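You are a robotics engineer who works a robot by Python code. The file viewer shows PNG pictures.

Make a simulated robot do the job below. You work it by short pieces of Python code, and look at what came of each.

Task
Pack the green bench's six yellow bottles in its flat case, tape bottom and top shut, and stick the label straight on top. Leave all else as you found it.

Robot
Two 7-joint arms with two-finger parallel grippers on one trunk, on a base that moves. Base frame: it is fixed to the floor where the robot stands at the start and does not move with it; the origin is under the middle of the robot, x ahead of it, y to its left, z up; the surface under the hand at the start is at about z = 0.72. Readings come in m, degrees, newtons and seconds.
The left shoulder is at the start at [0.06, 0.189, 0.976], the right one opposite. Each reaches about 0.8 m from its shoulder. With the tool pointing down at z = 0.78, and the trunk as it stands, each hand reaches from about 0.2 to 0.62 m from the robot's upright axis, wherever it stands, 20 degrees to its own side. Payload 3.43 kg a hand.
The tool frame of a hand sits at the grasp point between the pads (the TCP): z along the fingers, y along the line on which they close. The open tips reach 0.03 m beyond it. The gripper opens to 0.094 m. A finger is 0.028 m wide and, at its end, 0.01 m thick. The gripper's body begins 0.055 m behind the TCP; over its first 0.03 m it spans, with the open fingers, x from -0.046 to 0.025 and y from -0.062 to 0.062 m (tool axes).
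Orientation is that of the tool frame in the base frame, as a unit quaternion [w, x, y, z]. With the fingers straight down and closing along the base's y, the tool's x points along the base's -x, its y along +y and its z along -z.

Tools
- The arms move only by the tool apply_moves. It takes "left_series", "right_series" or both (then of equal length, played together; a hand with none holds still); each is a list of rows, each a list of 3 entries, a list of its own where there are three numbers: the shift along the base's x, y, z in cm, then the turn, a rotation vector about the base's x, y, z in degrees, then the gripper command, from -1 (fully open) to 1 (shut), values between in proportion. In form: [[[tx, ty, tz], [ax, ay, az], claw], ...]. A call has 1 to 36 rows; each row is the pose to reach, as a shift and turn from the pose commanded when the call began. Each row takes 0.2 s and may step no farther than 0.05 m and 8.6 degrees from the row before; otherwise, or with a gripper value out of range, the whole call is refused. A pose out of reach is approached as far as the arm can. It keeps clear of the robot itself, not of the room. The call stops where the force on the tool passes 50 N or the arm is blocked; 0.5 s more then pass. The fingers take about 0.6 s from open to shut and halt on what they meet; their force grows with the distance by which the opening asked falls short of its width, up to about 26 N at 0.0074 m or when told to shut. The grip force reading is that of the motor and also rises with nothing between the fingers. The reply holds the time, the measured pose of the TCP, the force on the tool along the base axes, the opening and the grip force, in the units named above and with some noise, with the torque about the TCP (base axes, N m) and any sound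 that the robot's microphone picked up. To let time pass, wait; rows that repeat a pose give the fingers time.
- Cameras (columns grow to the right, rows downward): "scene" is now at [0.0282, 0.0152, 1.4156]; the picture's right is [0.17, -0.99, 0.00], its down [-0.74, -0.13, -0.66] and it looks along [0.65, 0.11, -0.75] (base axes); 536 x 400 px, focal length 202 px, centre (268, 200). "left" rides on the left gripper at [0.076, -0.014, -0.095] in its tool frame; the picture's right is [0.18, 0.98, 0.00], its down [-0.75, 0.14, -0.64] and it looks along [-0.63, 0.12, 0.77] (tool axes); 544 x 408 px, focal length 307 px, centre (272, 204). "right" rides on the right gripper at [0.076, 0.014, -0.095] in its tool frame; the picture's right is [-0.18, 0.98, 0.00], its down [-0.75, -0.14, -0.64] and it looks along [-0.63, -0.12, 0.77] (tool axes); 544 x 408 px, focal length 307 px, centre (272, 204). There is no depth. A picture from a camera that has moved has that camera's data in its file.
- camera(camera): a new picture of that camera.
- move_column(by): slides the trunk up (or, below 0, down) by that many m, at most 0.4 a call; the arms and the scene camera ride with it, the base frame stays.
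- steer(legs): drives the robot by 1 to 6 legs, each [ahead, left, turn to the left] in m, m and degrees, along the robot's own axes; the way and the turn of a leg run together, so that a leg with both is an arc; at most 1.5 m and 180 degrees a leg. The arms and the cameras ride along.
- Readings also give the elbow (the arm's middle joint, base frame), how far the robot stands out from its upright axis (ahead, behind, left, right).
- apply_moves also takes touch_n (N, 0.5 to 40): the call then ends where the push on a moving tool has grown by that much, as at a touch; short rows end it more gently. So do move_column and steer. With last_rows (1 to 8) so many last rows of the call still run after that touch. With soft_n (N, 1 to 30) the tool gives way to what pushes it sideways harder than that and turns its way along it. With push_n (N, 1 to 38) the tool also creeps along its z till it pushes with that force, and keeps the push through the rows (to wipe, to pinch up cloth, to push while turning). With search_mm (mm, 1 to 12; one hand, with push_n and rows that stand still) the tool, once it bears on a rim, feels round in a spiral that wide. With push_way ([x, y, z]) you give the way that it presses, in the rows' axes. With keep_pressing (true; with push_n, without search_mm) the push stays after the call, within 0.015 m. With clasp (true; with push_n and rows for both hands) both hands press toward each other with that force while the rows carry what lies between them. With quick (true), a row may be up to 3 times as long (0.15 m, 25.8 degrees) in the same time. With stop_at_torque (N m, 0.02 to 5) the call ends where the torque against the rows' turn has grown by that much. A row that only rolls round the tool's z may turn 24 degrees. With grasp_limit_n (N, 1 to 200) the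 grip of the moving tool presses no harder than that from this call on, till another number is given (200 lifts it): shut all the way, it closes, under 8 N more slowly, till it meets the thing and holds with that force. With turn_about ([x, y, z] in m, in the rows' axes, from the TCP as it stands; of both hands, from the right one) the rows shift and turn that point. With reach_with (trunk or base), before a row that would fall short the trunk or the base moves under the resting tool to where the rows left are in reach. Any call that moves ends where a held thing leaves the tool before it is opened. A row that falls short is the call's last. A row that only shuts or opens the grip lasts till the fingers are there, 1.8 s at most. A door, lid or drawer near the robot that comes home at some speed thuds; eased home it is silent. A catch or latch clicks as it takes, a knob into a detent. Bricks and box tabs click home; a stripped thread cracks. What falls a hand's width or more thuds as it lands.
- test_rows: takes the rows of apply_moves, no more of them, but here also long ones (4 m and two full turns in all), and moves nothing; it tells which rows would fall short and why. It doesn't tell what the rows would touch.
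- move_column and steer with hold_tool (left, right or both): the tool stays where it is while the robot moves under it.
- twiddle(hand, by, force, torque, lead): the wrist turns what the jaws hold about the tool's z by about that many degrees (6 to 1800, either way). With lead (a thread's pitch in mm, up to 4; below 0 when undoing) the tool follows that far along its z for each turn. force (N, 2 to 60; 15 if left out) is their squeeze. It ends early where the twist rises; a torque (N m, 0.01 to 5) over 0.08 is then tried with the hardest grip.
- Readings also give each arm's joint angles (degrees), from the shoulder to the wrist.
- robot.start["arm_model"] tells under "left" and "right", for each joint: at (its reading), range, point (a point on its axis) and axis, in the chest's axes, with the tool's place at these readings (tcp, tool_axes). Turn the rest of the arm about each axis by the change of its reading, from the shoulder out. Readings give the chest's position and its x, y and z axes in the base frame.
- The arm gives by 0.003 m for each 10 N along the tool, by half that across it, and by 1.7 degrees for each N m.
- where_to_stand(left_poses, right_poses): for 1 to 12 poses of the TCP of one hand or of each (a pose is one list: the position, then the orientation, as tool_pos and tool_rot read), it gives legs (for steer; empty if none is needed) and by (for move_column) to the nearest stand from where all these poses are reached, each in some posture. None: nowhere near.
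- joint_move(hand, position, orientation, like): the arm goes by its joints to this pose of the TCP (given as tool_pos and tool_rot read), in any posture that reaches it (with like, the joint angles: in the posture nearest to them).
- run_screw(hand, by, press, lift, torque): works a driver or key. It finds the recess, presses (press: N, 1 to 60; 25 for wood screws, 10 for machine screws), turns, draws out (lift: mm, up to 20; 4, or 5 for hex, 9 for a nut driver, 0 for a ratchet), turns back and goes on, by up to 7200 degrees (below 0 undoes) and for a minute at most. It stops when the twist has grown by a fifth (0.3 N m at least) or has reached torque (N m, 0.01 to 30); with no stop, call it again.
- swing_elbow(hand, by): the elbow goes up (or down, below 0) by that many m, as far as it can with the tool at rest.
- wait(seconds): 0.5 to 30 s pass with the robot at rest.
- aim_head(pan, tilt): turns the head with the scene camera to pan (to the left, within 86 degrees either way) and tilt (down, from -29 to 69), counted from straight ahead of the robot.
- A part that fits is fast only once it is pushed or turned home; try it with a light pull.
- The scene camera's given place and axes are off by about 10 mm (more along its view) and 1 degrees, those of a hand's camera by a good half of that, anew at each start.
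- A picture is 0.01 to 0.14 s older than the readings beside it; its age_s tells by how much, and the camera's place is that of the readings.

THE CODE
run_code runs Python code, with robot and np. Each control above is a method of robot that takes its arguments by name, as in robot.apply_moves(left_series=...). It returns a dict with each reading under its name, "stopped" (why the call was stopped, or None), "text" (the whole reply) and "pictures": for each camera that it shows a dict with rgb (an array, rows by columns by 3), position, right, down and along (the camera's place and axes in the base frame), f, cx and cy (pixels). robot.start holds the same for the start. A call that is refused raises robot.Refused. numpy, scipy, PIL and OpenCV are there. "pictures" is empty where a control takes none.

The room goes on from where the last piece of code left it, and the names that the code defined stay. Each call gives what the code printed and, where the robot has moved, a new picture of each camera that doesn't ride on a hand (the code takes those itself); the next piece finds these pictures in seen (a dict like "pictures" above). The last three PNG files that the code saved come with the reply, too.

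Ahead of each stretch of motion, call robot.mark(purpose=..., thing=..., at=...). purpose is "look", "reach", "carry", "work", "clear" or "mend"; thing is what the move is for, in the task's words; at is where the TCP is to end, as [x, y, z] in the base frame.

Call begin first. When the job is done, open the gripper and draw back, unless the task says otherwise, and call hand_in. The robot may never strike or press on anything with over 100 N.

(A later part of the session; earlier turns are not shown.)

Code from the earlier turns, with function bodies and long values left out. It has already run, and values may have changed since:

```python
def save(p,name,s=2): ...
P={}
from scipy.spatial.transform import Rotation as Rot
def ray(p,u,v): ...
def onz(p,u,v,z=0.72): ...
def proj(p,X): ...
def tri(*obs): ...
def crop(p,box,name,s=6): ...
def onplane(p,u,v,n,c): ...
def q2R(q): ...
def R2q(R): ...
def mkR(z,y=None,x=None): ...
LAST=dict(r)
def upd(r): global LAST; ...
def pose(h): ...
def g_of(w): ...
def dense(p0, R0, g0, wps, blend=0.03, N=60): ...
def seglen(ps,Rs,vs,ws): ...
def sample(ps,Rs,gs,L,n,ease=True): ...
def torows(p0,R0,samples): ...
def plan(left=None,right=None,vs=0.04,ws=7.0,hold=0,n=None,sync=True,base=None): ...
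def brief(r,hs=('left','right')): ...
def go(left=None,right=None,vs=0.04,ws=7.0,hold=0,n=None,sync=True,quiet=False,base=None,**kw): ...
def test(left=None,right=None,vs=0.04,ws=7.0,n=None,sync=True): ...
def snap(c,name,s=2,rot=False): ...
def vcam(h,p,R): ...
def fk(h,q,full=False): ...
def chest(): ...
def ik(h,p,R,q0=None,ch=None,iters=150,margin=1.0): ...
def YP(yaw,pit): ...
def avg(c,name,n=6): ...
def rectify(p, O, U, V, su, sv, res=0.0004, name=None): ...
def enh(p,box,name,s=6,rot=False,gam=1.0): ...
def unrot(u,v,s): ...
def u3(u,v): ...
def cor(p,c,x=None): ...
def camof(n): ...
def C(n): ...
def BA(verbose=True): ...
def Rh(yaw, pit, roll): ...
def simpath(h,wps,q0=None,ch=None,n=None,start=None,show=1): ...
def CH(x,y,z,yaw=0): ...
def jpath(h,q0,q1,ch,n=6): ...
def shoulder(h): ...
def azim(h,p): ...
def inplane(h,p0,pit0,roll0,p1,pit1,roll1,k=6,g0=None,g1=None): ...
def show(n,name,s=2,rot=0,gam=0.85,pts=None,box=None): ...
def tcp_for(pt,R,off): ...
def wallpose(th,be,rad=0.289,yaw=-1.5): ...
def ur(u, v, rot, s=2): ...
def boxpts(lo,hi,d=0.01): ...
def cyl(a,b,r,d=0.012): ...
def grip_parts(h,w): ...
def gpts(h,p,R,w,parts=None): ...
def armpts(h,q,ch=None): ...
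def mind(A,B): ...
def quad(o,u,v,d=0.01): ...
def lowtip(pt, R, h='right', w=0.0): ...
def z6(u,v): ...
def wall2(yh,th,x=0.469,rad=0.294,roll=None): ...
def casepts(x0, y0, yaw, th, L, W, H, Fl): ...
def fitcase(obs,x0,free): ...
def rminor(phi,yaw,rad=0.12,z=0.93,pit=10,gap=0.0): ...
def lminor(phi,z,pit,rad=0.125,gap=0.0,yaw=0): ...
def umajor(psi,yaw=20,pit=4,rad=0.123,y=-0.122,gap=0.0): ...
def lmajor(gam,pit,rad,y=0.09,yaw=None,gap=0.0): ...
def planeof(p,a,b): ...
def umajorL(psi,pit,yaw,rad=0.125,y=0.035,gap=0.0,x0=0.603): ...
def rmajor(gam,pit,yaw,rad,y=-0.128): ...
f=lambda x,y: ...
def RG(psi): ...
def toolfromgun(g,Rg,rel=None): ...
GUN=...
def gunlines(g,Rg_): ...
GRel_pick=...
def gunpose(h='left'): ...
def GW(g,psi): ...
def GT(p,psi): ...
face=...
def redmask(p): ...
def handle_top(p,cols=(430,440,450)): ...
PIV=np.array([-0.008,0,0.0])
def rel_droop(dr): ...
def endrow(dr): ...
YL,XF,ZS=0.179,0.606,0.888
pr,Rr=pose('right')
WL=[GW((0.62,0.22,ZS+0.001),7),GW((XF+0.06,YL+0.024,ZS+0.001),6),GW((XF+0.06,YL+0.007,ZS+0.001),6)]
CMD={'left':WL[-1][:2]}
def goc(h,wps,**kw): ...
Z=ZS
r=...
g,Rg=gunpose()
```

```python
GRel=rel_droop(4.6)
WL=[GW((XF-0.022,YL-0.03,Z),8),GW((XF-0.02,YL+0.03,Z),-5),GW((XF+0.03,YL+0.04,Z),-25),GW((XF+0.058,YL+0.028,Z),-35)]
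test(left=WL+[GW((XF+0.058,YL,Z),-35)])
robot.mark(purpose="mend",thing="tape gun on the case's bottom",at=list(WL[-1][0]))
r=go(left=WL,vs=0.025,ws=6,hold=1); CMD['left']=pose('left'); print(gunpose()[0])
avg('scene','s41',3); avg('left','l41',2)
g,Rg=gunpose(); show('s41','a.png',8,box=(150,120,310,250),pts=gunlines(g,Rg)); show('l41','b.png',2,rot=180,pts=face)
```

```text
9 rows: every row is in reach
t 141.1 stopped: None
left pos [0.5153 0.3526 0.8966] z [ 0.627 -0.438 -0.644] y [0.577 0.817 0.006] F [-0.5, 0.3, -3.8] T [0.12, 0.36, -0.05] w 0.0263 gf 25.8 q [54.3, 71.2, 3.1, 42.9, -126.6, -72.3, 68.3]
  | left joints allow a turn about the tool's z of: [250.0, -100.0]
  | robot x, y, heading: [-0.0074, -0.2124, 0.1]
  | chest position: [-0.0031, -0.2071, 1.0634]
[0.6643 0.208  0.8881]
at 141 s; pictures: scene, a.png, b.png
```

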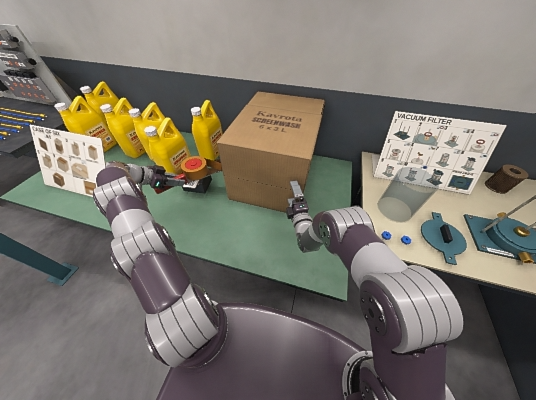

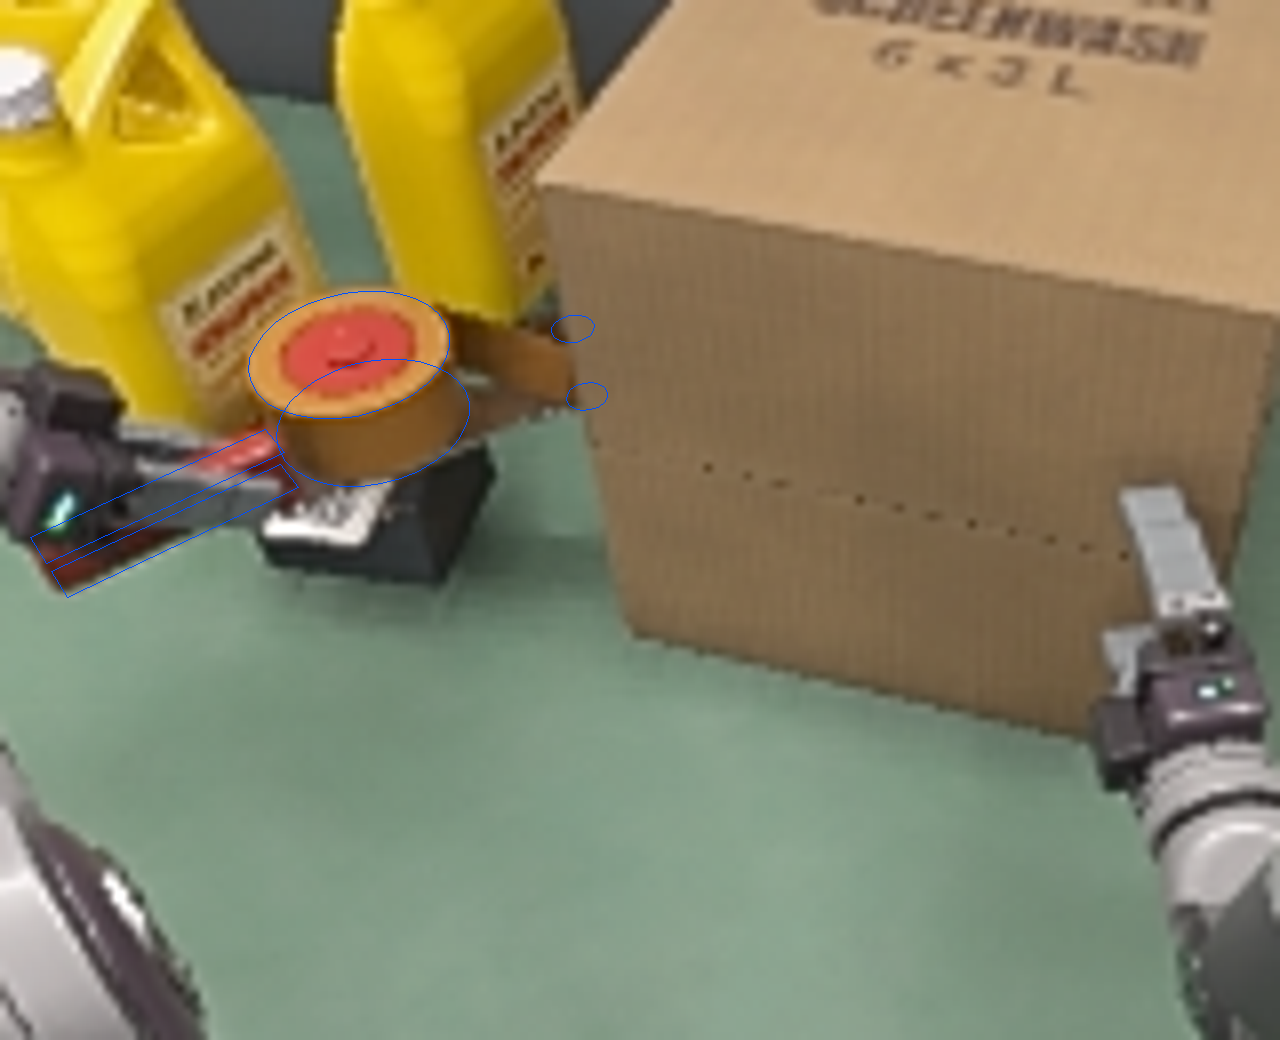

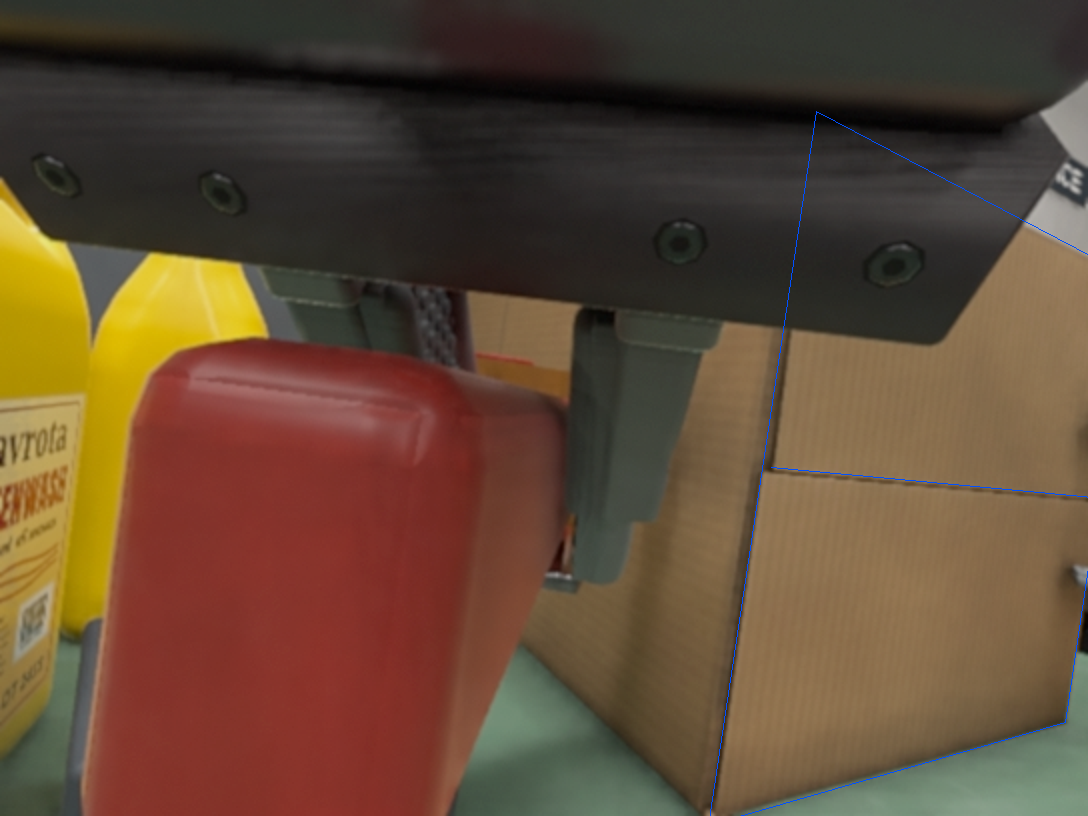

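```python
GRel=rel_droop(6.2)
robot.mark(purpose="work",thing="tape gun on the case's bottom",at=list(GW((XF+0.058,YL,Z),-35)[0]))
r=goc('left',[GW((XF+0.058,YL+0.014,Z),-35),GW((XF+0.058,YL+0.001,Z),-36)],vs=0.006,hold=2); brief(r,['right']); print(gunpose()[0])
r=goc('left',[GW((XF+0.028,YL+0.001,Z),-34)],vs=0.008,hold=2); brief(r,['right']); print(gunpose()[0])
avg('left','l42',2); show('l42','b.png',2,rot=180)
```

```text
t 142.5 stopped: None
left pos [0.5188 0.3336 0.8975] z [ 0.644 -0.445 -0.622] y [ 0.567  0.824 -0.002] F [-1.0, 6.7, -4.2] T [0.14, 0.31, 1.0] w 0.0267 gf 25.3 q [53.2, 65.9, 6.9, 49.4, -123.1, -69.2, 64.8]
  | left joints allow a turn about the tool's z of: [250.0, -100.0]
  | robot x, y, heading: [-0.0074, -0.2124, 0.1]
  | chest position: [-0.0019, -0.2076, 1.063]
  | heard: rip
t 142.5 stopped: None
right pos [ 0.5716 -0.1435  0.8864] z [0.908 0.418 0.007] y [ 0.005  0.005 -1.   ] F [-4.9, -3.6, 0.8] T [0.04, -0.01, -0.14] w 0.0939 gf 0.1 q [-26.8, 40.3, 55.2, 67.7, 2.1, -73.6, -90.4]
  | left joints allow a turn about the tool's z of: [250.0, -100.0]
  | robot x, y, heading: [-0.0074, -0.2124, 0.1]
  | chest position: [-0.0019, -0.2076, 1.063]
  | heard: rip
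[0.6696 0.1908 0.8893]
t 144.0 stopped: None
left pos [0.485  0.3271 0.8966] z [ 0.653 -0.43  -0.624] y [ 0.547  0.837 -0.005] F [0.2, 5.1, -4.2] T [0.14, 0.37, 0.92] w 0.0271 gf 26.2 q [55.8, 56.8, 12.6, 60.2, -121.0, -66.0, 57.5]
  | left joints allow a turn about the tool's z of: [240.0, -110.0]
  | robot x, y, heading: [-0.0074, -0.2124, 0.1]
  | chest position: [-0.0017, -0.208, 1.063]
  | heard: rip
t 144.0 stopped: None
right pos [ 0.5727 -0.1441  0.8853] z [0.908 0.418 0.007] y [ 0.005  0.005 -1.   ] F [-6.1, -4.7, 1.1] T [0.05, -0.03, -0.13] w 0.0939 gf 0.1 q [-26.8, 40.3, 55.2, 67.6, 2.2, -73.6, -90.4]
  | left joints allow a turn about the tool's z of: [240.0, -110.0]
  | robot x, y, heading: [-0.0074, -0.2124, 0.1]
  | chest position: [-0.0017, -0.208, 1.063]
  | heard: rip
[0.6392 0.188  0.8879]
at 144 s; pictures: scene, b.png
```

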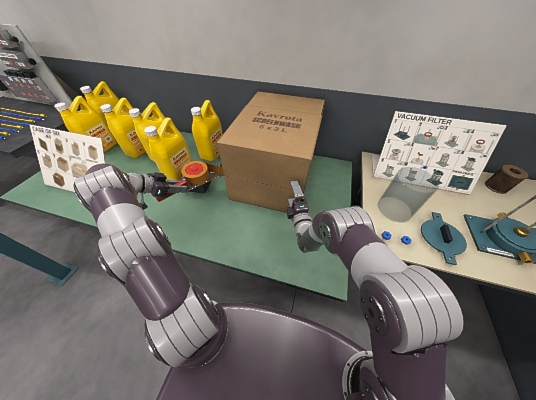

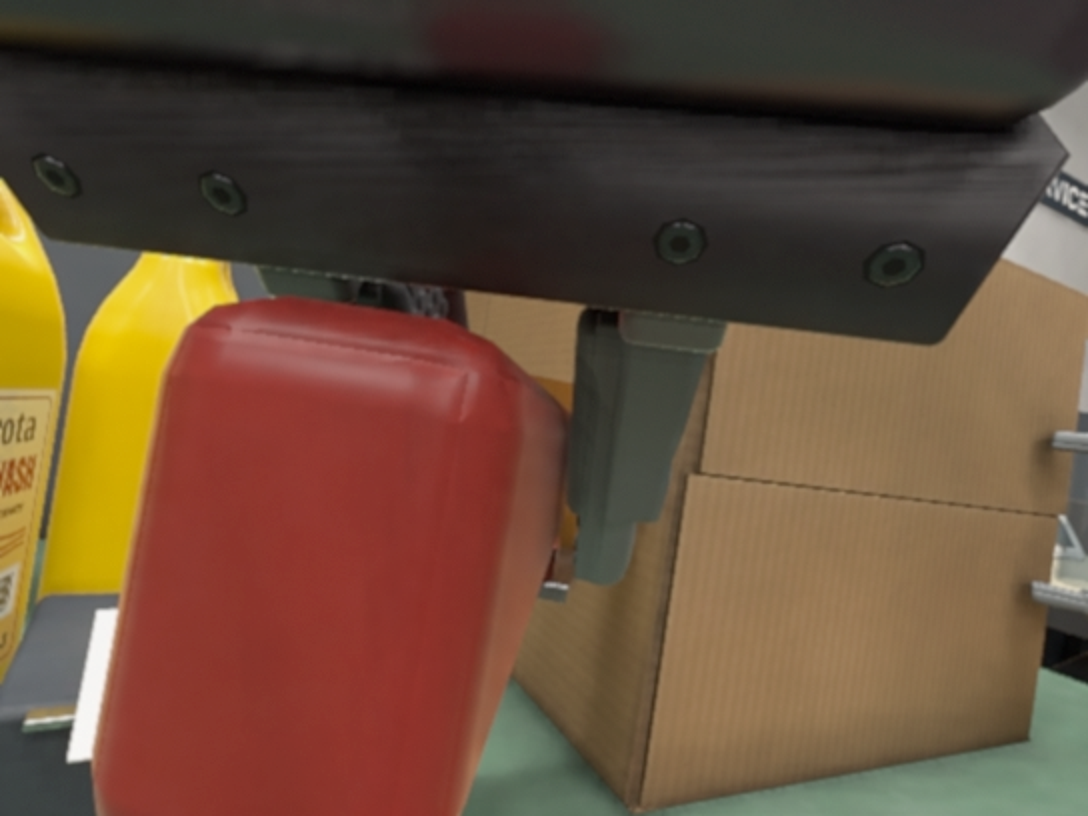

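```python
GRel=rel_droop(8.7)
W=[GW((XF+0.004,YL+0.001,Z),-26),GW((XF-0.004,YL-0.001,Z),-16),GW((XF-0.008,YL-0.007,Z),-4),GW((XF-0.008,YL-0.02,Z),8),GW((XF-0.008,YL-0.06,Z),18)]
r=goc('left',W,vs=0.012,ws=7,hold=1); brief(r,['right']); print(gunpose()[0])
avg('scene','s43',3); avg('left','l43',2); avg('right','r43',2)
g,Rg=gunpose(); show('s43','a.png',8,box=(170,130,330,260)); show('l43','b.png',2,rot=180); show('r43','c.png',2,rot=-90)
```

```text
t 148.9 stopped: None
left pos [0.3937 0.0892 0.8984] z [ 0.77   0.233 -0.594] y [-0.299  0.954 -0.014] F [-2.3, 0.7, -4.6] T [-0.22, 0.41, 0.14] w 0.026 gf 26.5 q [19.2, -4.3, 58.0, 122.3, -2.7, -49.7, 1.2]
  | left joints allow a turn about the tool's z of: [170.0, -170.0]
  | robot x, y, heading: [-0.0074, -0.2124, 0.1]
  | chest position: [-0.0032, -0.2093, 1.0631]
  | heard: rip
t 148.9 stopped: None
right pos [ 0.5738 -0.1436  0.8866] z [0.905 0.424 0.008] y [ 0.006  0.006 -1.   ] F [-4.1, 1.0, -0.1] T [-0.01, -0.11, 0.05] w 0.0937 gf 0.1 q [-26.9, 40.7, 54.9, 67.3, 2.0, -73.4, -90.5]
  | left joints allow a turn about the tool's z of: [170.0, -170.0]
  | robot x, y, heading: [-0.0074, -0.2124, 0.1]
  | chest position: [-0.0032, -0.2093, 1.0631]
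  | heard: rip
[0.5991 0.1197 0.8883]
at 149 s; pictures: scene, a.png, b.png, c.png
```

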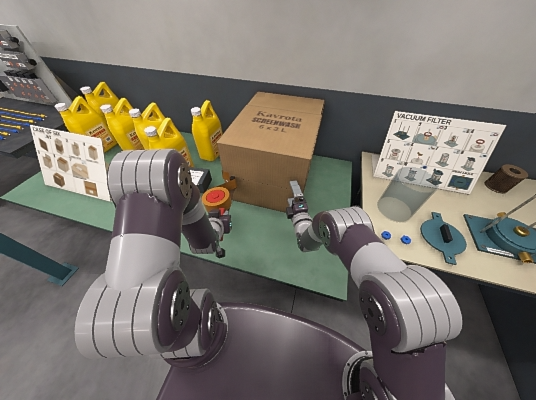

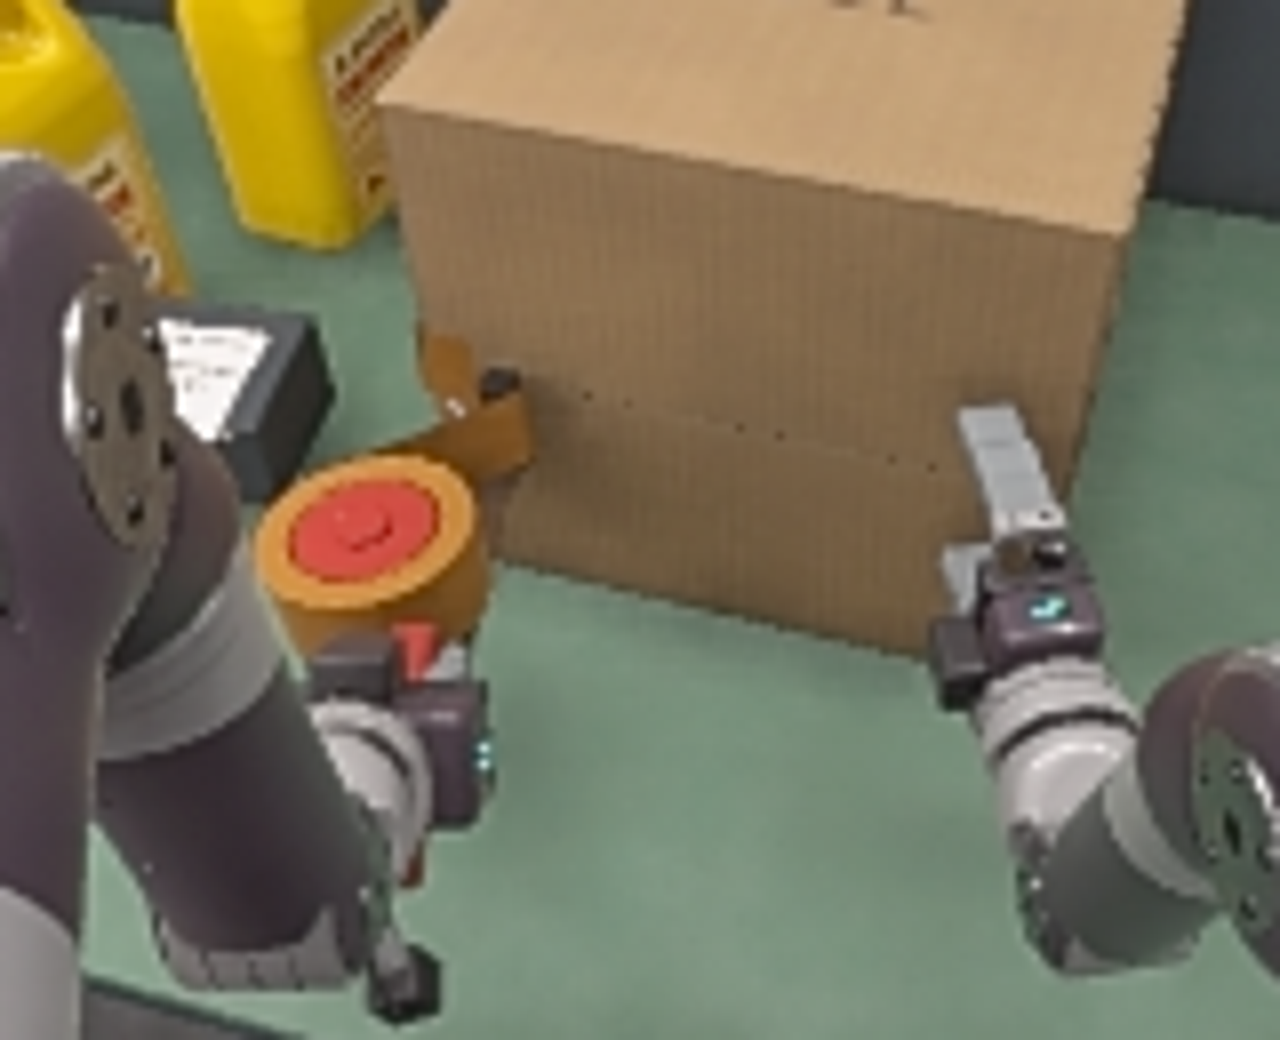

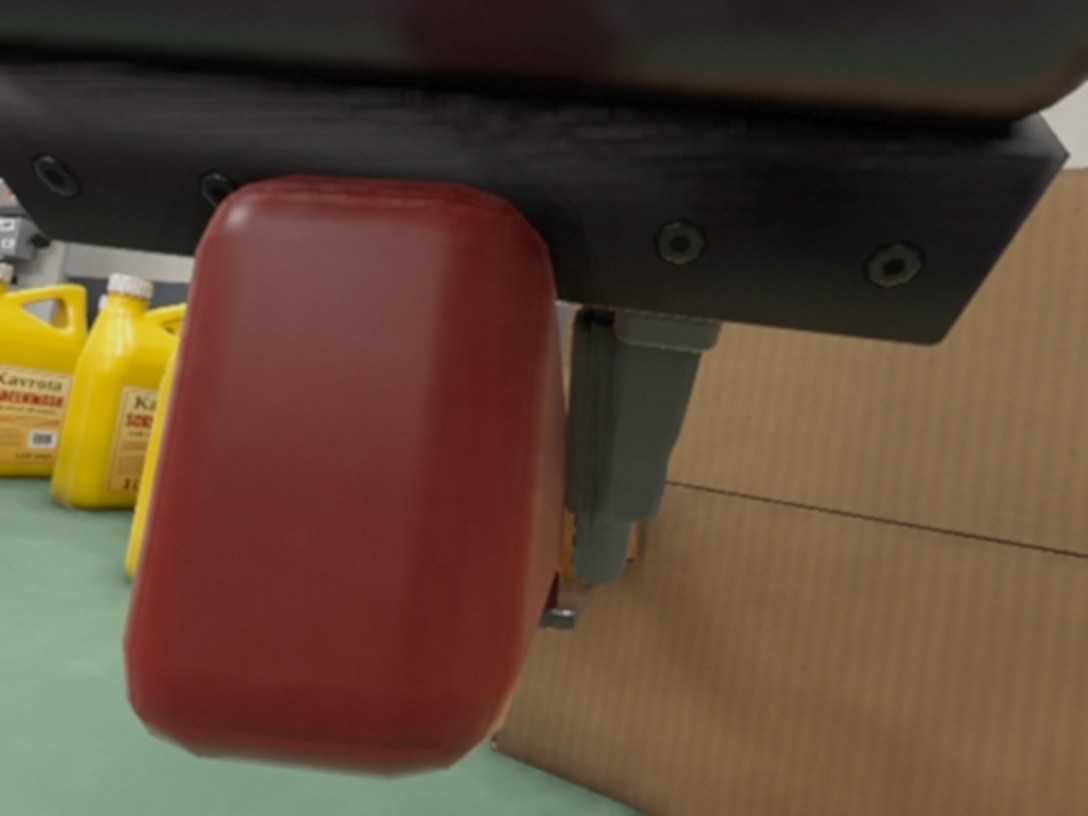

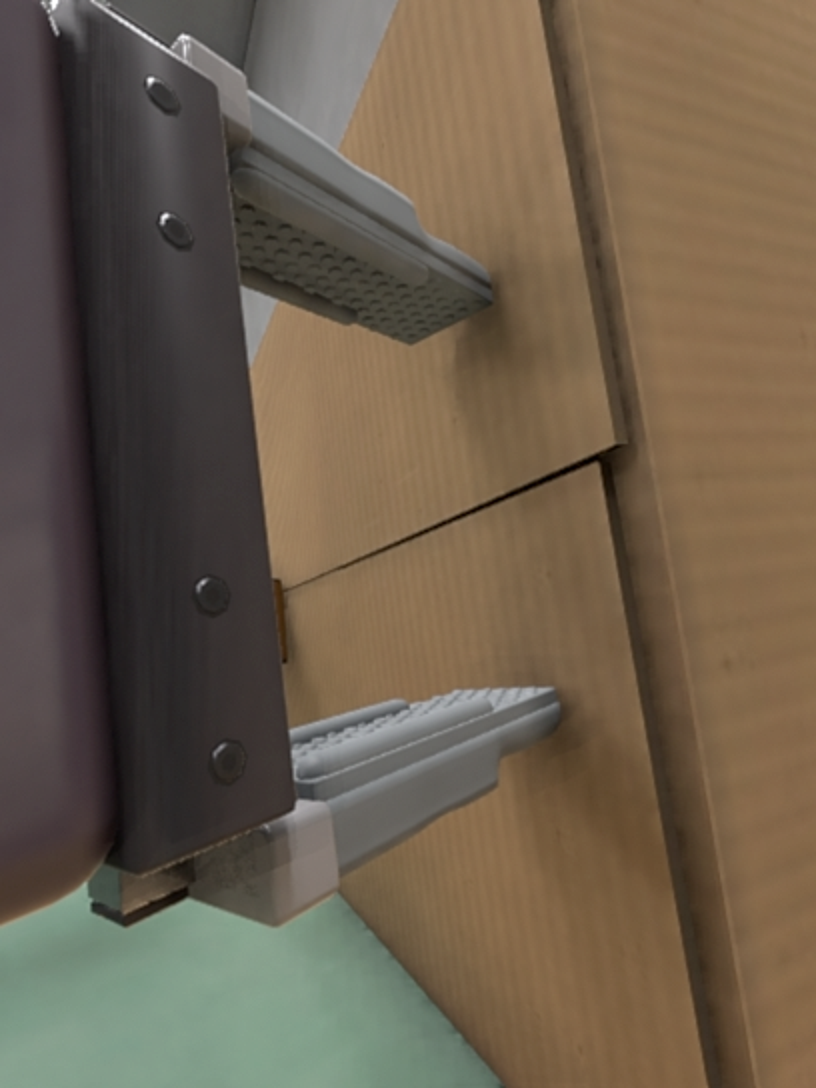

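```python
d=C('r43'); print([onplane(d,*ur(u,v,-90),[1,0,0],0.607) for u,v in [(284,579),(286,661),(290,588)]])
print([onplane(d,*ur(u,v,-90),[0,1,0],0.115) for u,v in [(284,579),(286,661),(290,588)]])
cT=C('lT')
def hlines(dr,sh=(0,0,0)):
    t,R=rel_droop(dr); t=t+np.array(sh); p,Rl=pose('left'); Rg=Rl*R.inv(); return gunlines(p-Rg.apply(t),Rg),p-Rg.apply(t)
for dr in (13,14,15,16): print(dr,hlines(dr)[1])
show('s43','a.png',12,box=(190,160,260,260),pts=hlines(14.5)[0]); show('l43','b.png',2,rot=180,pts=hlines(14.5)[0])
```

```text
[array([0.607 , 0.1114, 0.8945]), array([0.607 , 0.1293, 0.8446]), array([0.607 , 0.0992, 0.8877])]
[array([0.6079, 0.115 , 0.8948]), array([0.6037, 0.115 , 0.8452]), array([0.611 , 0.115 , 0.8889])]
13 [0.5979 0.1191 0.8724]
14 [0.5975 0.1189 0.8687]
15 [0.597  0.1187 0.8651]
16 [0.5964 0.1184 0.8614]
at 149 s; pictures: a.png, b.png
```

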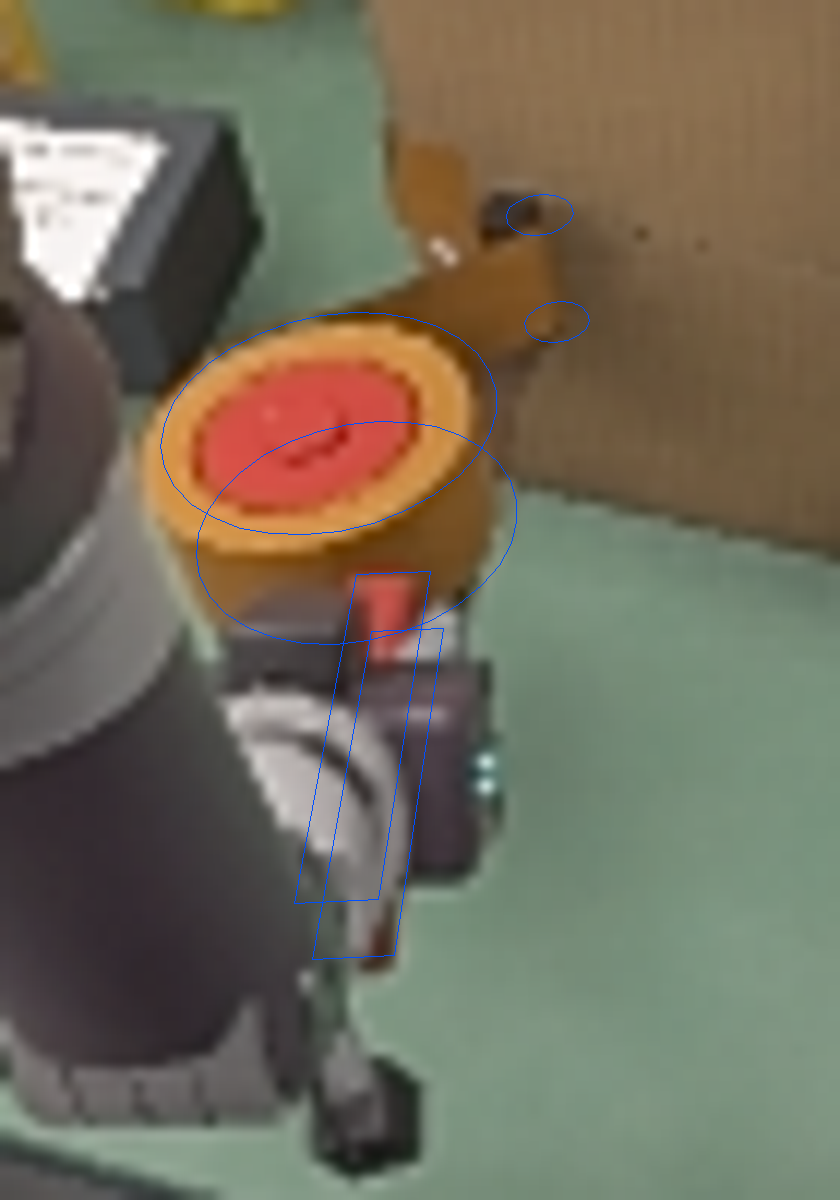

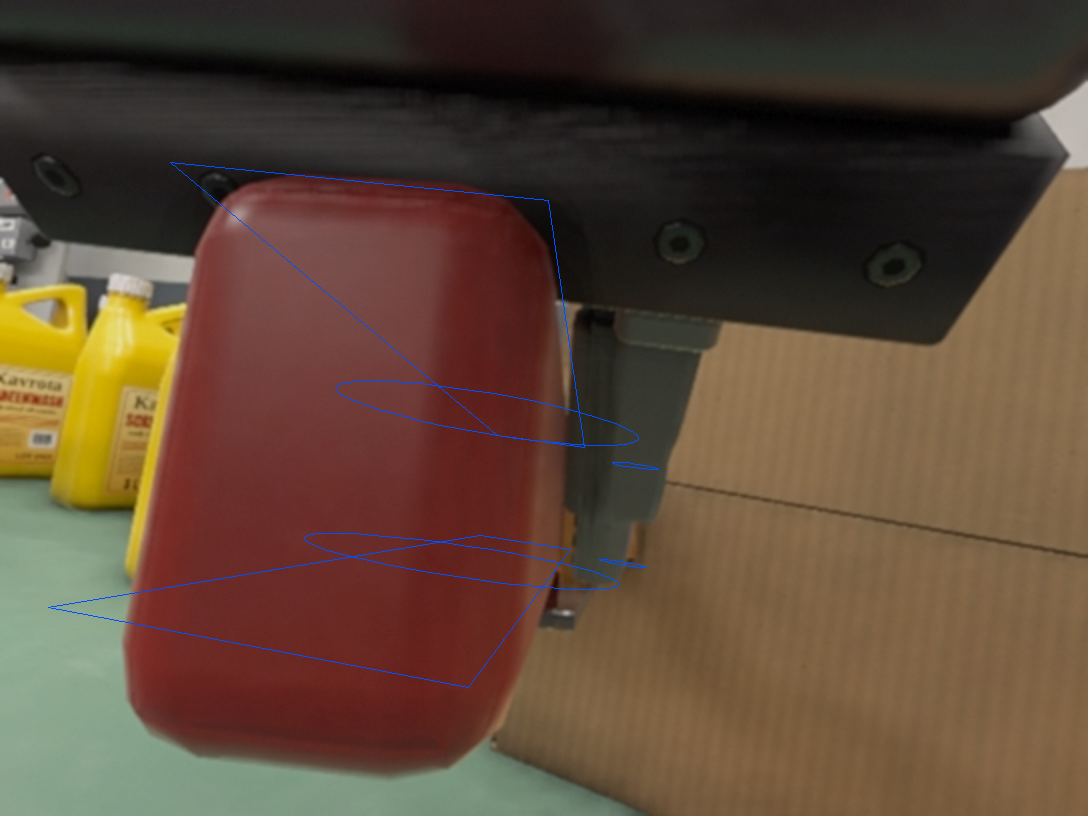

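```python
GRel=rel_droop(14.0)
pr,Rr=pose('right'); B=np.vstack([gpts('right',pr,Rr,0.094),armpts('right',LAST['right_joint angles'])])
q=LAST['left_joint angles']
for y,ps in [(0.12,18),(0.08,20),(0.04,20),(0.01,20),(-0.02,20),(-0.04,20),(-0.1,35),(-0.17,50),(-0.19,58)]:
    g=np.array((0.601,y,Z)); p,R=GW(g,ps); q,e,er=ik('left',p,R,q)
    A=np.vstack([gpts('left',p,R,0.026),armpts('left',q),RG(ps).apply(GUN)+g]); print(y,ps,q.round(),round(e,3),round(mind(A,B),3))
for ps in (55,65,80):
  for yb in (-0.21,-0.3,-0.36):
    p,R=GW((0.675,-0.19,Z),ps); print(ps,yb,ik('left',p,R,[-50,60,10,50,130,-80,-50],CH(-0.003,yb,1.063)))
```

```text
0.12 18 [ 18.  -3.  63. 120.  -1. -59.  -0.] 0.0 0.189
0.08 20 [  1.  -4.  63. 122.  18. -60.   0.] 0.0 0.145
0.04 20 [-12.  -3.  62. 121.  31. -60.   0.] 0.0 0.11
0.01 20 [-21.  -1.  61. 120.  41. -59.  -1.] 0.0 0.087
-0.02 20 [-29.   1.  59. 118.  49. -58.  -2.] 0.0 0.062
-0.04 20 [-34.   3.  58. 117.  55. -58.  -3.] 0.0 0.043
-0.1 35 [-52.  24.  41.  97.  98. -60. -22.] 0.0 0.0
-0.17 50 [-57.  52.  21.  63. 123. -78. -43.] 0.0 0.001
-0.19 58 [-57.  73.   7.  39. 128. -93. -53.] 0.0 0.001
55 -0.21 (array([-51.1471,  95.896 , -12.3176,  19.6097, 123.6999, -96.2187,
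       -70.7695]), np.float64(0.00044751164575000484), np.float64(0.08276352005477373))
55 -0.3 (array([-44.964 ,  58.9239,  15.5415,  56.7559, 119.482 , -76.6791,
       -49.8886]), np.float64(8.608219581479755e-06), np.float64(0.0018880103280410026))
55 -0.36 (array([-39.9307,  49.1307,  22.2129,  68.0729, 114.1736, -69.8069,
       -43.9313]), np.float64(0.00011880157610654098), np.float64(0.011530170442702358))
65 -0.21 (array([-49.9236,  89.2644,  -9.0611,  27.0475, 127.333 , -95.5498,
       -62.3731]), np.float64(0.048504477770081315), np.float64(5.1136563091372516))
65 -0.3 (array([-43.8778,  91.7564,  -7.696 ,  21.289 , 124.7646, -97.254 ,
       -67.4752]), np.float64(0.000132374120602206), np.float64(0.024468272888872336))
65 -0.36 (array([-39.3714,  66.7881,  10.2122,  47.7367, 122.8644, -83.0064,
       -53.694 ]), np.float64(6.418906456137857e-05), np.float64(0.011894400188830916))
80 -0.21 (array([-47.0978,  88.265 ,  -9.1933,  26.7113, 133.2392, -98.6048,
       -55.2816]), np.float64(0.11748977353903325), np.float64(12.05689411153406))
80 -0.3 (array([-41.4879,  88.9322,  -9.1084,  26.8977, 130.3002, -98.7134,
       -58.586 ]), np.float64(0.07064526689742805), np.float64(7.231014191143468))
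80 -0.36 (array([-37.2161,  89.2066,  -8.9758,  27.2091, 128.3122, -97.9022,
       -60.8447]), np.float64(0.04217527683547498), np.float64(4.356967161682497))
at 149 s; pictures: none, as the robot has not moved
```

```python
robot.mark(purpose="work",thing="tape gun on the case's bottom",at=list(GW((0.601,0.0,Z),20)[0]))
r=goc('left',[GW((0.598,0.117,Z),18),GW((0.601,0.10,Z),19),GW((0.601,0.06,Z),20)],vs=0.012,ws=4); brief(r,['right']); print(gunpose()[0])
avg('right','r44',2); avg('left','l44',1)
d=C('r44'); show('r44','c.png',4,rot=-90,box=(220,200,400,300)); show('l44','b.png',1.5,rot=180)
avg('scene','s44',3); show('s44','a.png',10,box=(200,150,300,240))
```

```text
t 150.7 stopped: None
left pos [0.3942 0.023  0.8974] z [ 0.803  0.287 -0.523] y [-0.343  0.939 -0.012] F [-9.2, 0.9, -4.3] T [-0.17, 0.46, 0.59] w 0.026 gf 26.3 q [-4.8, -3.8, 61.9, 122.4, 24.2, -59.1, 1.1]
  | left joints allow a turn about the tool's z of: [170.0, -170.0]
  | robot x, y, heading: [-0.0074, -0.2124, 0.1]
  | chest position: [-0.0037, -0.2093, 1.0631]
  | heard: snap, rip
t 150.7 stopped: None
right pos [ 0.574  -0.1437  0.8869] z [0.905 0.425 0.004] y [ 0.002  0.004 -1.   ] F [-1.9, 0.9, -1.5] T [0.05, -0.01, 0.04] w 0.0939 gf 0.0 q [-26.9, 40.6, 54.8, 67.3, 2.0, -73.0, -90.3]
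  | left joints allow a turn about the tool's z of: [170.0, -170.0]
  | robot x, y, heading: [-0.0074, -0.2124, 0.1]
  | chest position: [-0.0037, -0.2093, 1.0631]
  | heard: snap, rip
[0.598  0.0631 0.8853]
at 151 s; pictures: scene, c.png, b.png, a.png
```

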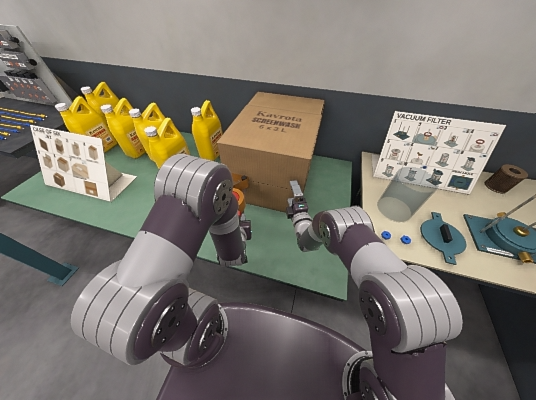

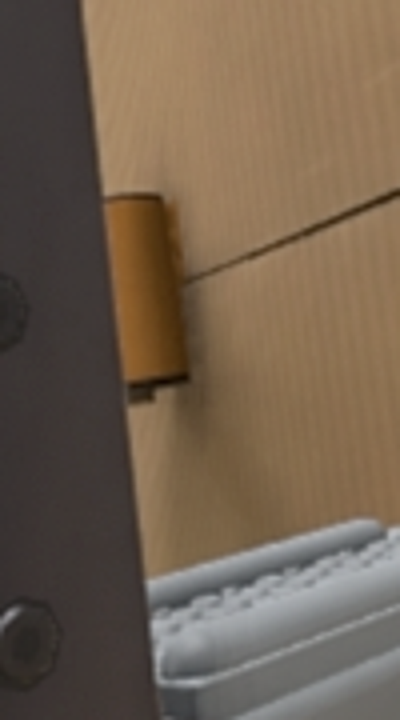

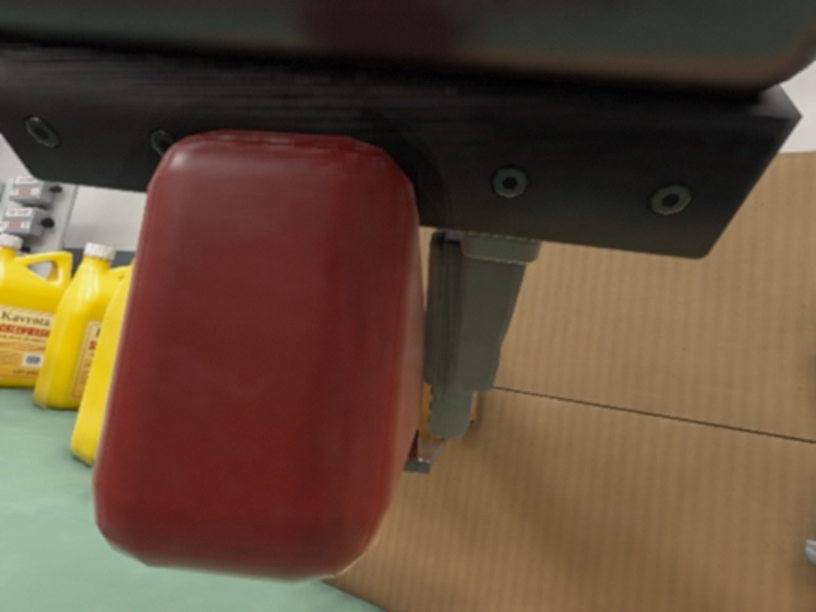

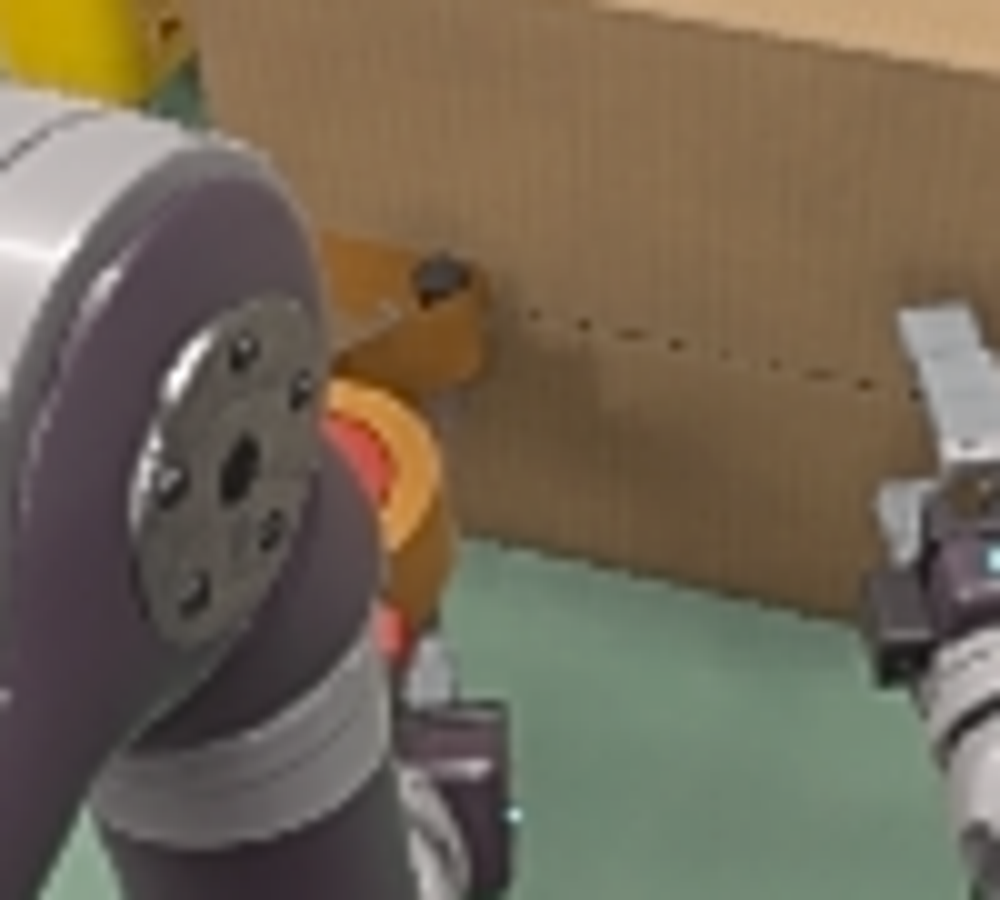

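```python
avg('scene','s_a',3); avg('left','l_a',3); avg('right','r_a',3)
import inspect
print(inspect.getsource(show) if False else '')
show('s_a','a.png',s=2); show('l_a','b.png',s=2); show('r_a','c.png',s=2)
print(pose('left'),pose('right'))
```

```text
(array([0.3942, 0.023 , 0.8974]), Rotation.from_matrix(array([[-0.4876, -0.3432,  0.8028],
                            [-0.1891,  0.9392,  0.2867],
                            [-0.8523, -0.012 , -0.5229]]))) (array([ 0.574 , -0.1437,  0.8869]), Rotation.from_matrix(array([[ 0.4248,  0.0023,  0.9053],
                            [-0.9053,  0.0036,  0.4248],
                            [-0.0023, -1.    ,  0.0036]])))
at 151 s; pictures: a.png, b.png, c.png
```

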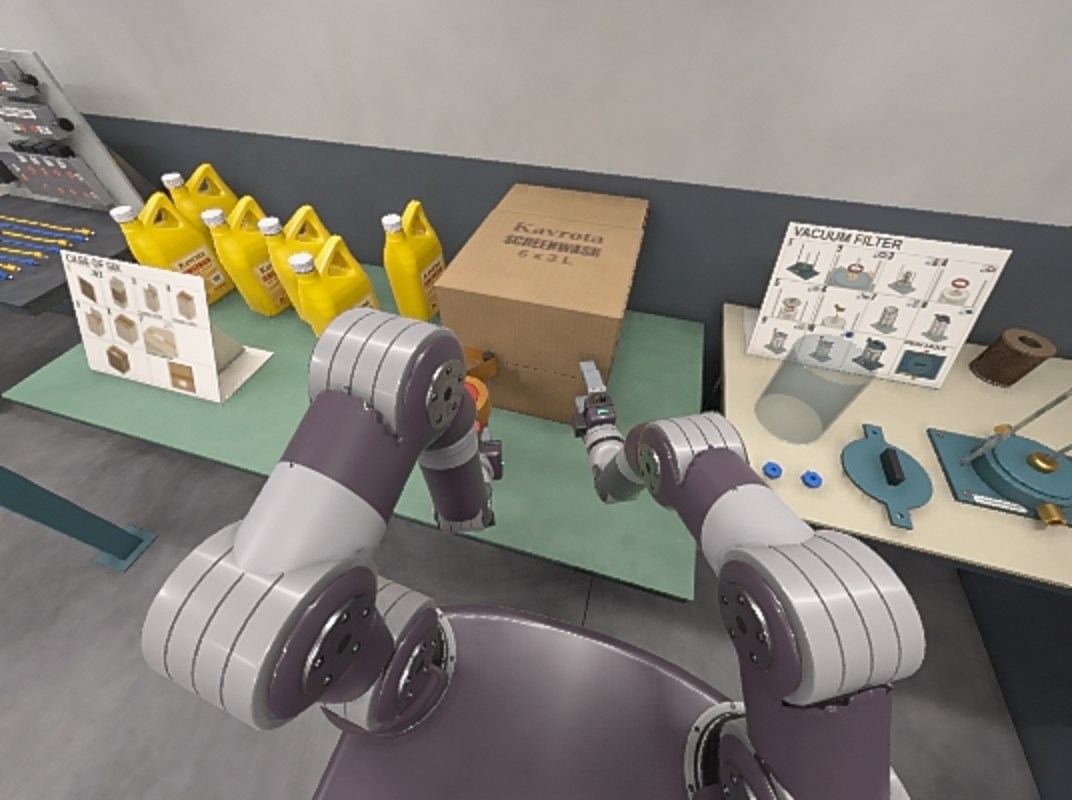

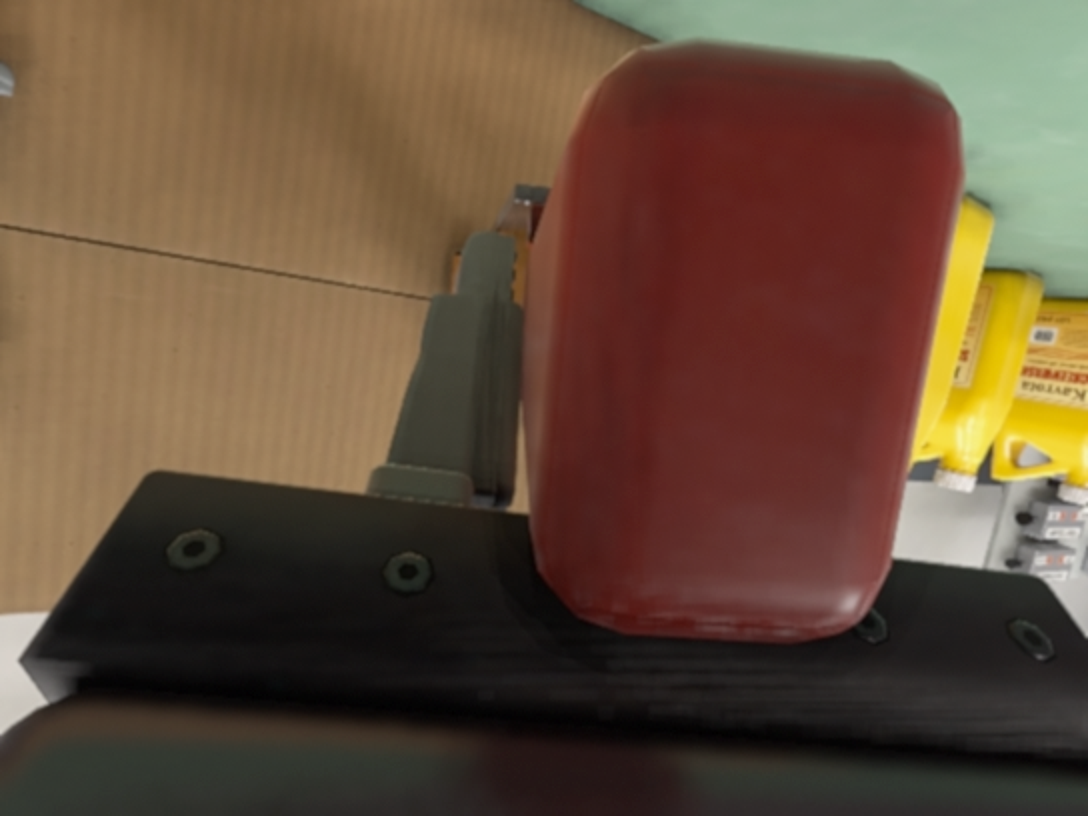

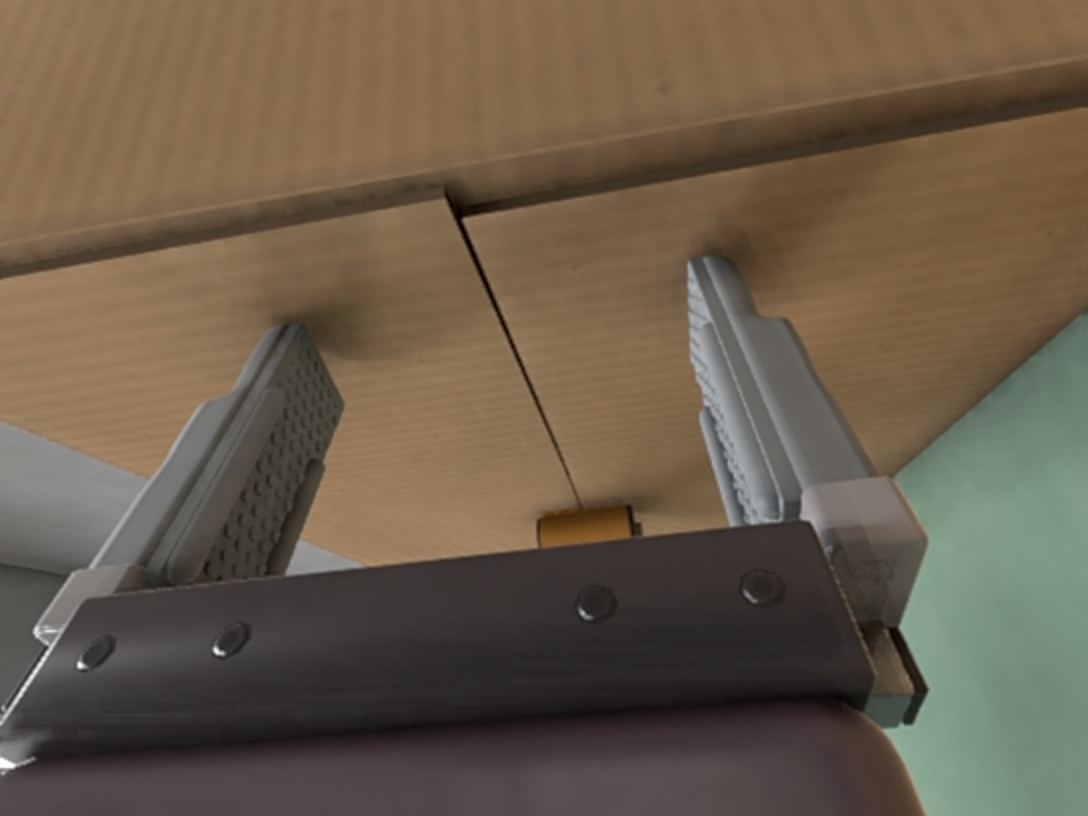

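```python
avg('scene','s_a',8)
from PIL import Image
im=P['s_a']['rgb']
print(im.dtype,im.shape)
def crop(name,box,file,s=8,gam=1.0):
    im=np.clip(P[name]['rgb'],0,255).astype(float)/255
    im=(im**gam*255).astype(np.uint8)
    I=Image.fromarray(im).crop(box); I=I.resize((I.width*s,I.height*s),Image.BICUBIC); I.save(file)
crop('s_a',(200,130,320,230),'a.png',9,0.8)
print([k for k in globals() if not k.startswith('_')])
```

```text
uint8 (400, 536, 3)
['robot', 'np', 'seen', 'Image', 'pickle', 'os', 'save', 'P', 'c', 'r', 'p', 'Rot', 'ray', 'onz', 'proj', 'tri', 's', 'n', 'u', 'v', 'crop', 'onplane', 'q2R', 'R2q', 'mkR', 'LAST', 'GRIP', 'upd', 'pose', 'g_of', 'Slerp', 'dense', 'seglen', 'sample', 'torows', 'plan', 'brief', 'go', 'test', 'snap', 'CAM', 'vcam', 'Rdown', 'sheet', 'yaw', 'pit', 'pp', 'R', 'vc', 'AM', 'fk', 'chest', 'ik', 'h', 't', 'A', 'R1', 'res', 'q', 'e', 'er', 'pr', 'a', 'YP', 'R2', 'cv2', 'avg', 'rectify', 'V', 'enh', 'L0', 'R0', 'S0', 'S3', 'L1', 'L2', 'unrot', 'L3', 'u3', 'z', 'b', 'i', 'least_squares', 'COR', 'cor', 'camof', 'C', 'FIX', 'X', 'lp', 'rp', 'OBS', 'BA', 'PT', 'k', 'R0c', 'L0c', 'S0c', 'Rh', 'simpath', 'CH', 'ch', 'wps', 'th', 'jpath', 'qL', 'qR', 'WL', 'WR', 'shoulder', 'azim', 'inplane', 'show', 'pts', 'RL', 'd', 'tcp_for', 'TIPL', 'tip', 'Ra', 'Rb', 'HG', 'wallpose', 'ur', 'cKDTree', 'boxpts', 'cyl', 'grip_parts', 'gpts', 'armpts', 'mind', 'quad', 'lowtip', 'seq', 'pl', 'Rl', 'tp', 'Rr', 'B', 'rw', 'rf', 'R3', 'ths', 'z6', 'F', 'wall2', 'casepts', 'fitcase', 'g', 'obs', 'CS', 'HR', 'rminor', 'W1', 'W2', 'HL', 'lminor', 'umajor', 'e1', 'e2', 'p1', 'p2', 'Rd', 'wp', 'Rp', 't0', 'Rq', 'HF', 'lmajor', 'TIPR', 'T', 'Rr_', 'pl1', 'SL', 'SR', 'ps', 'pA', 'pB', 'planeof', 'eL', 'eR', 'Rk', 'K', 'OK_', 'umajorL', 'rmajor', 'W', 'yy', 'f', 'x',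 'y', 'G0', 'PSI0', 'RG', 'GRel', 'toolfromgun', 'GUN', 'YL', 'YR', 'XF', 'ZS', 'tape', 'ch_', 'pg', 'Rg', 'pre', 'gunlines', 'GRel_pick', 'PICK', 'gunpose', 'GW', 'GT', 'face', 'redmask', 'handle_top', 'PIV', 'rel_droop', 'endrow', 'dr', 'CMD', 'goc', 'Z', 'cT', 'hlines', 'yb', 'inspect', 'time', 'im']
at 151 s; pictures: a.png
```

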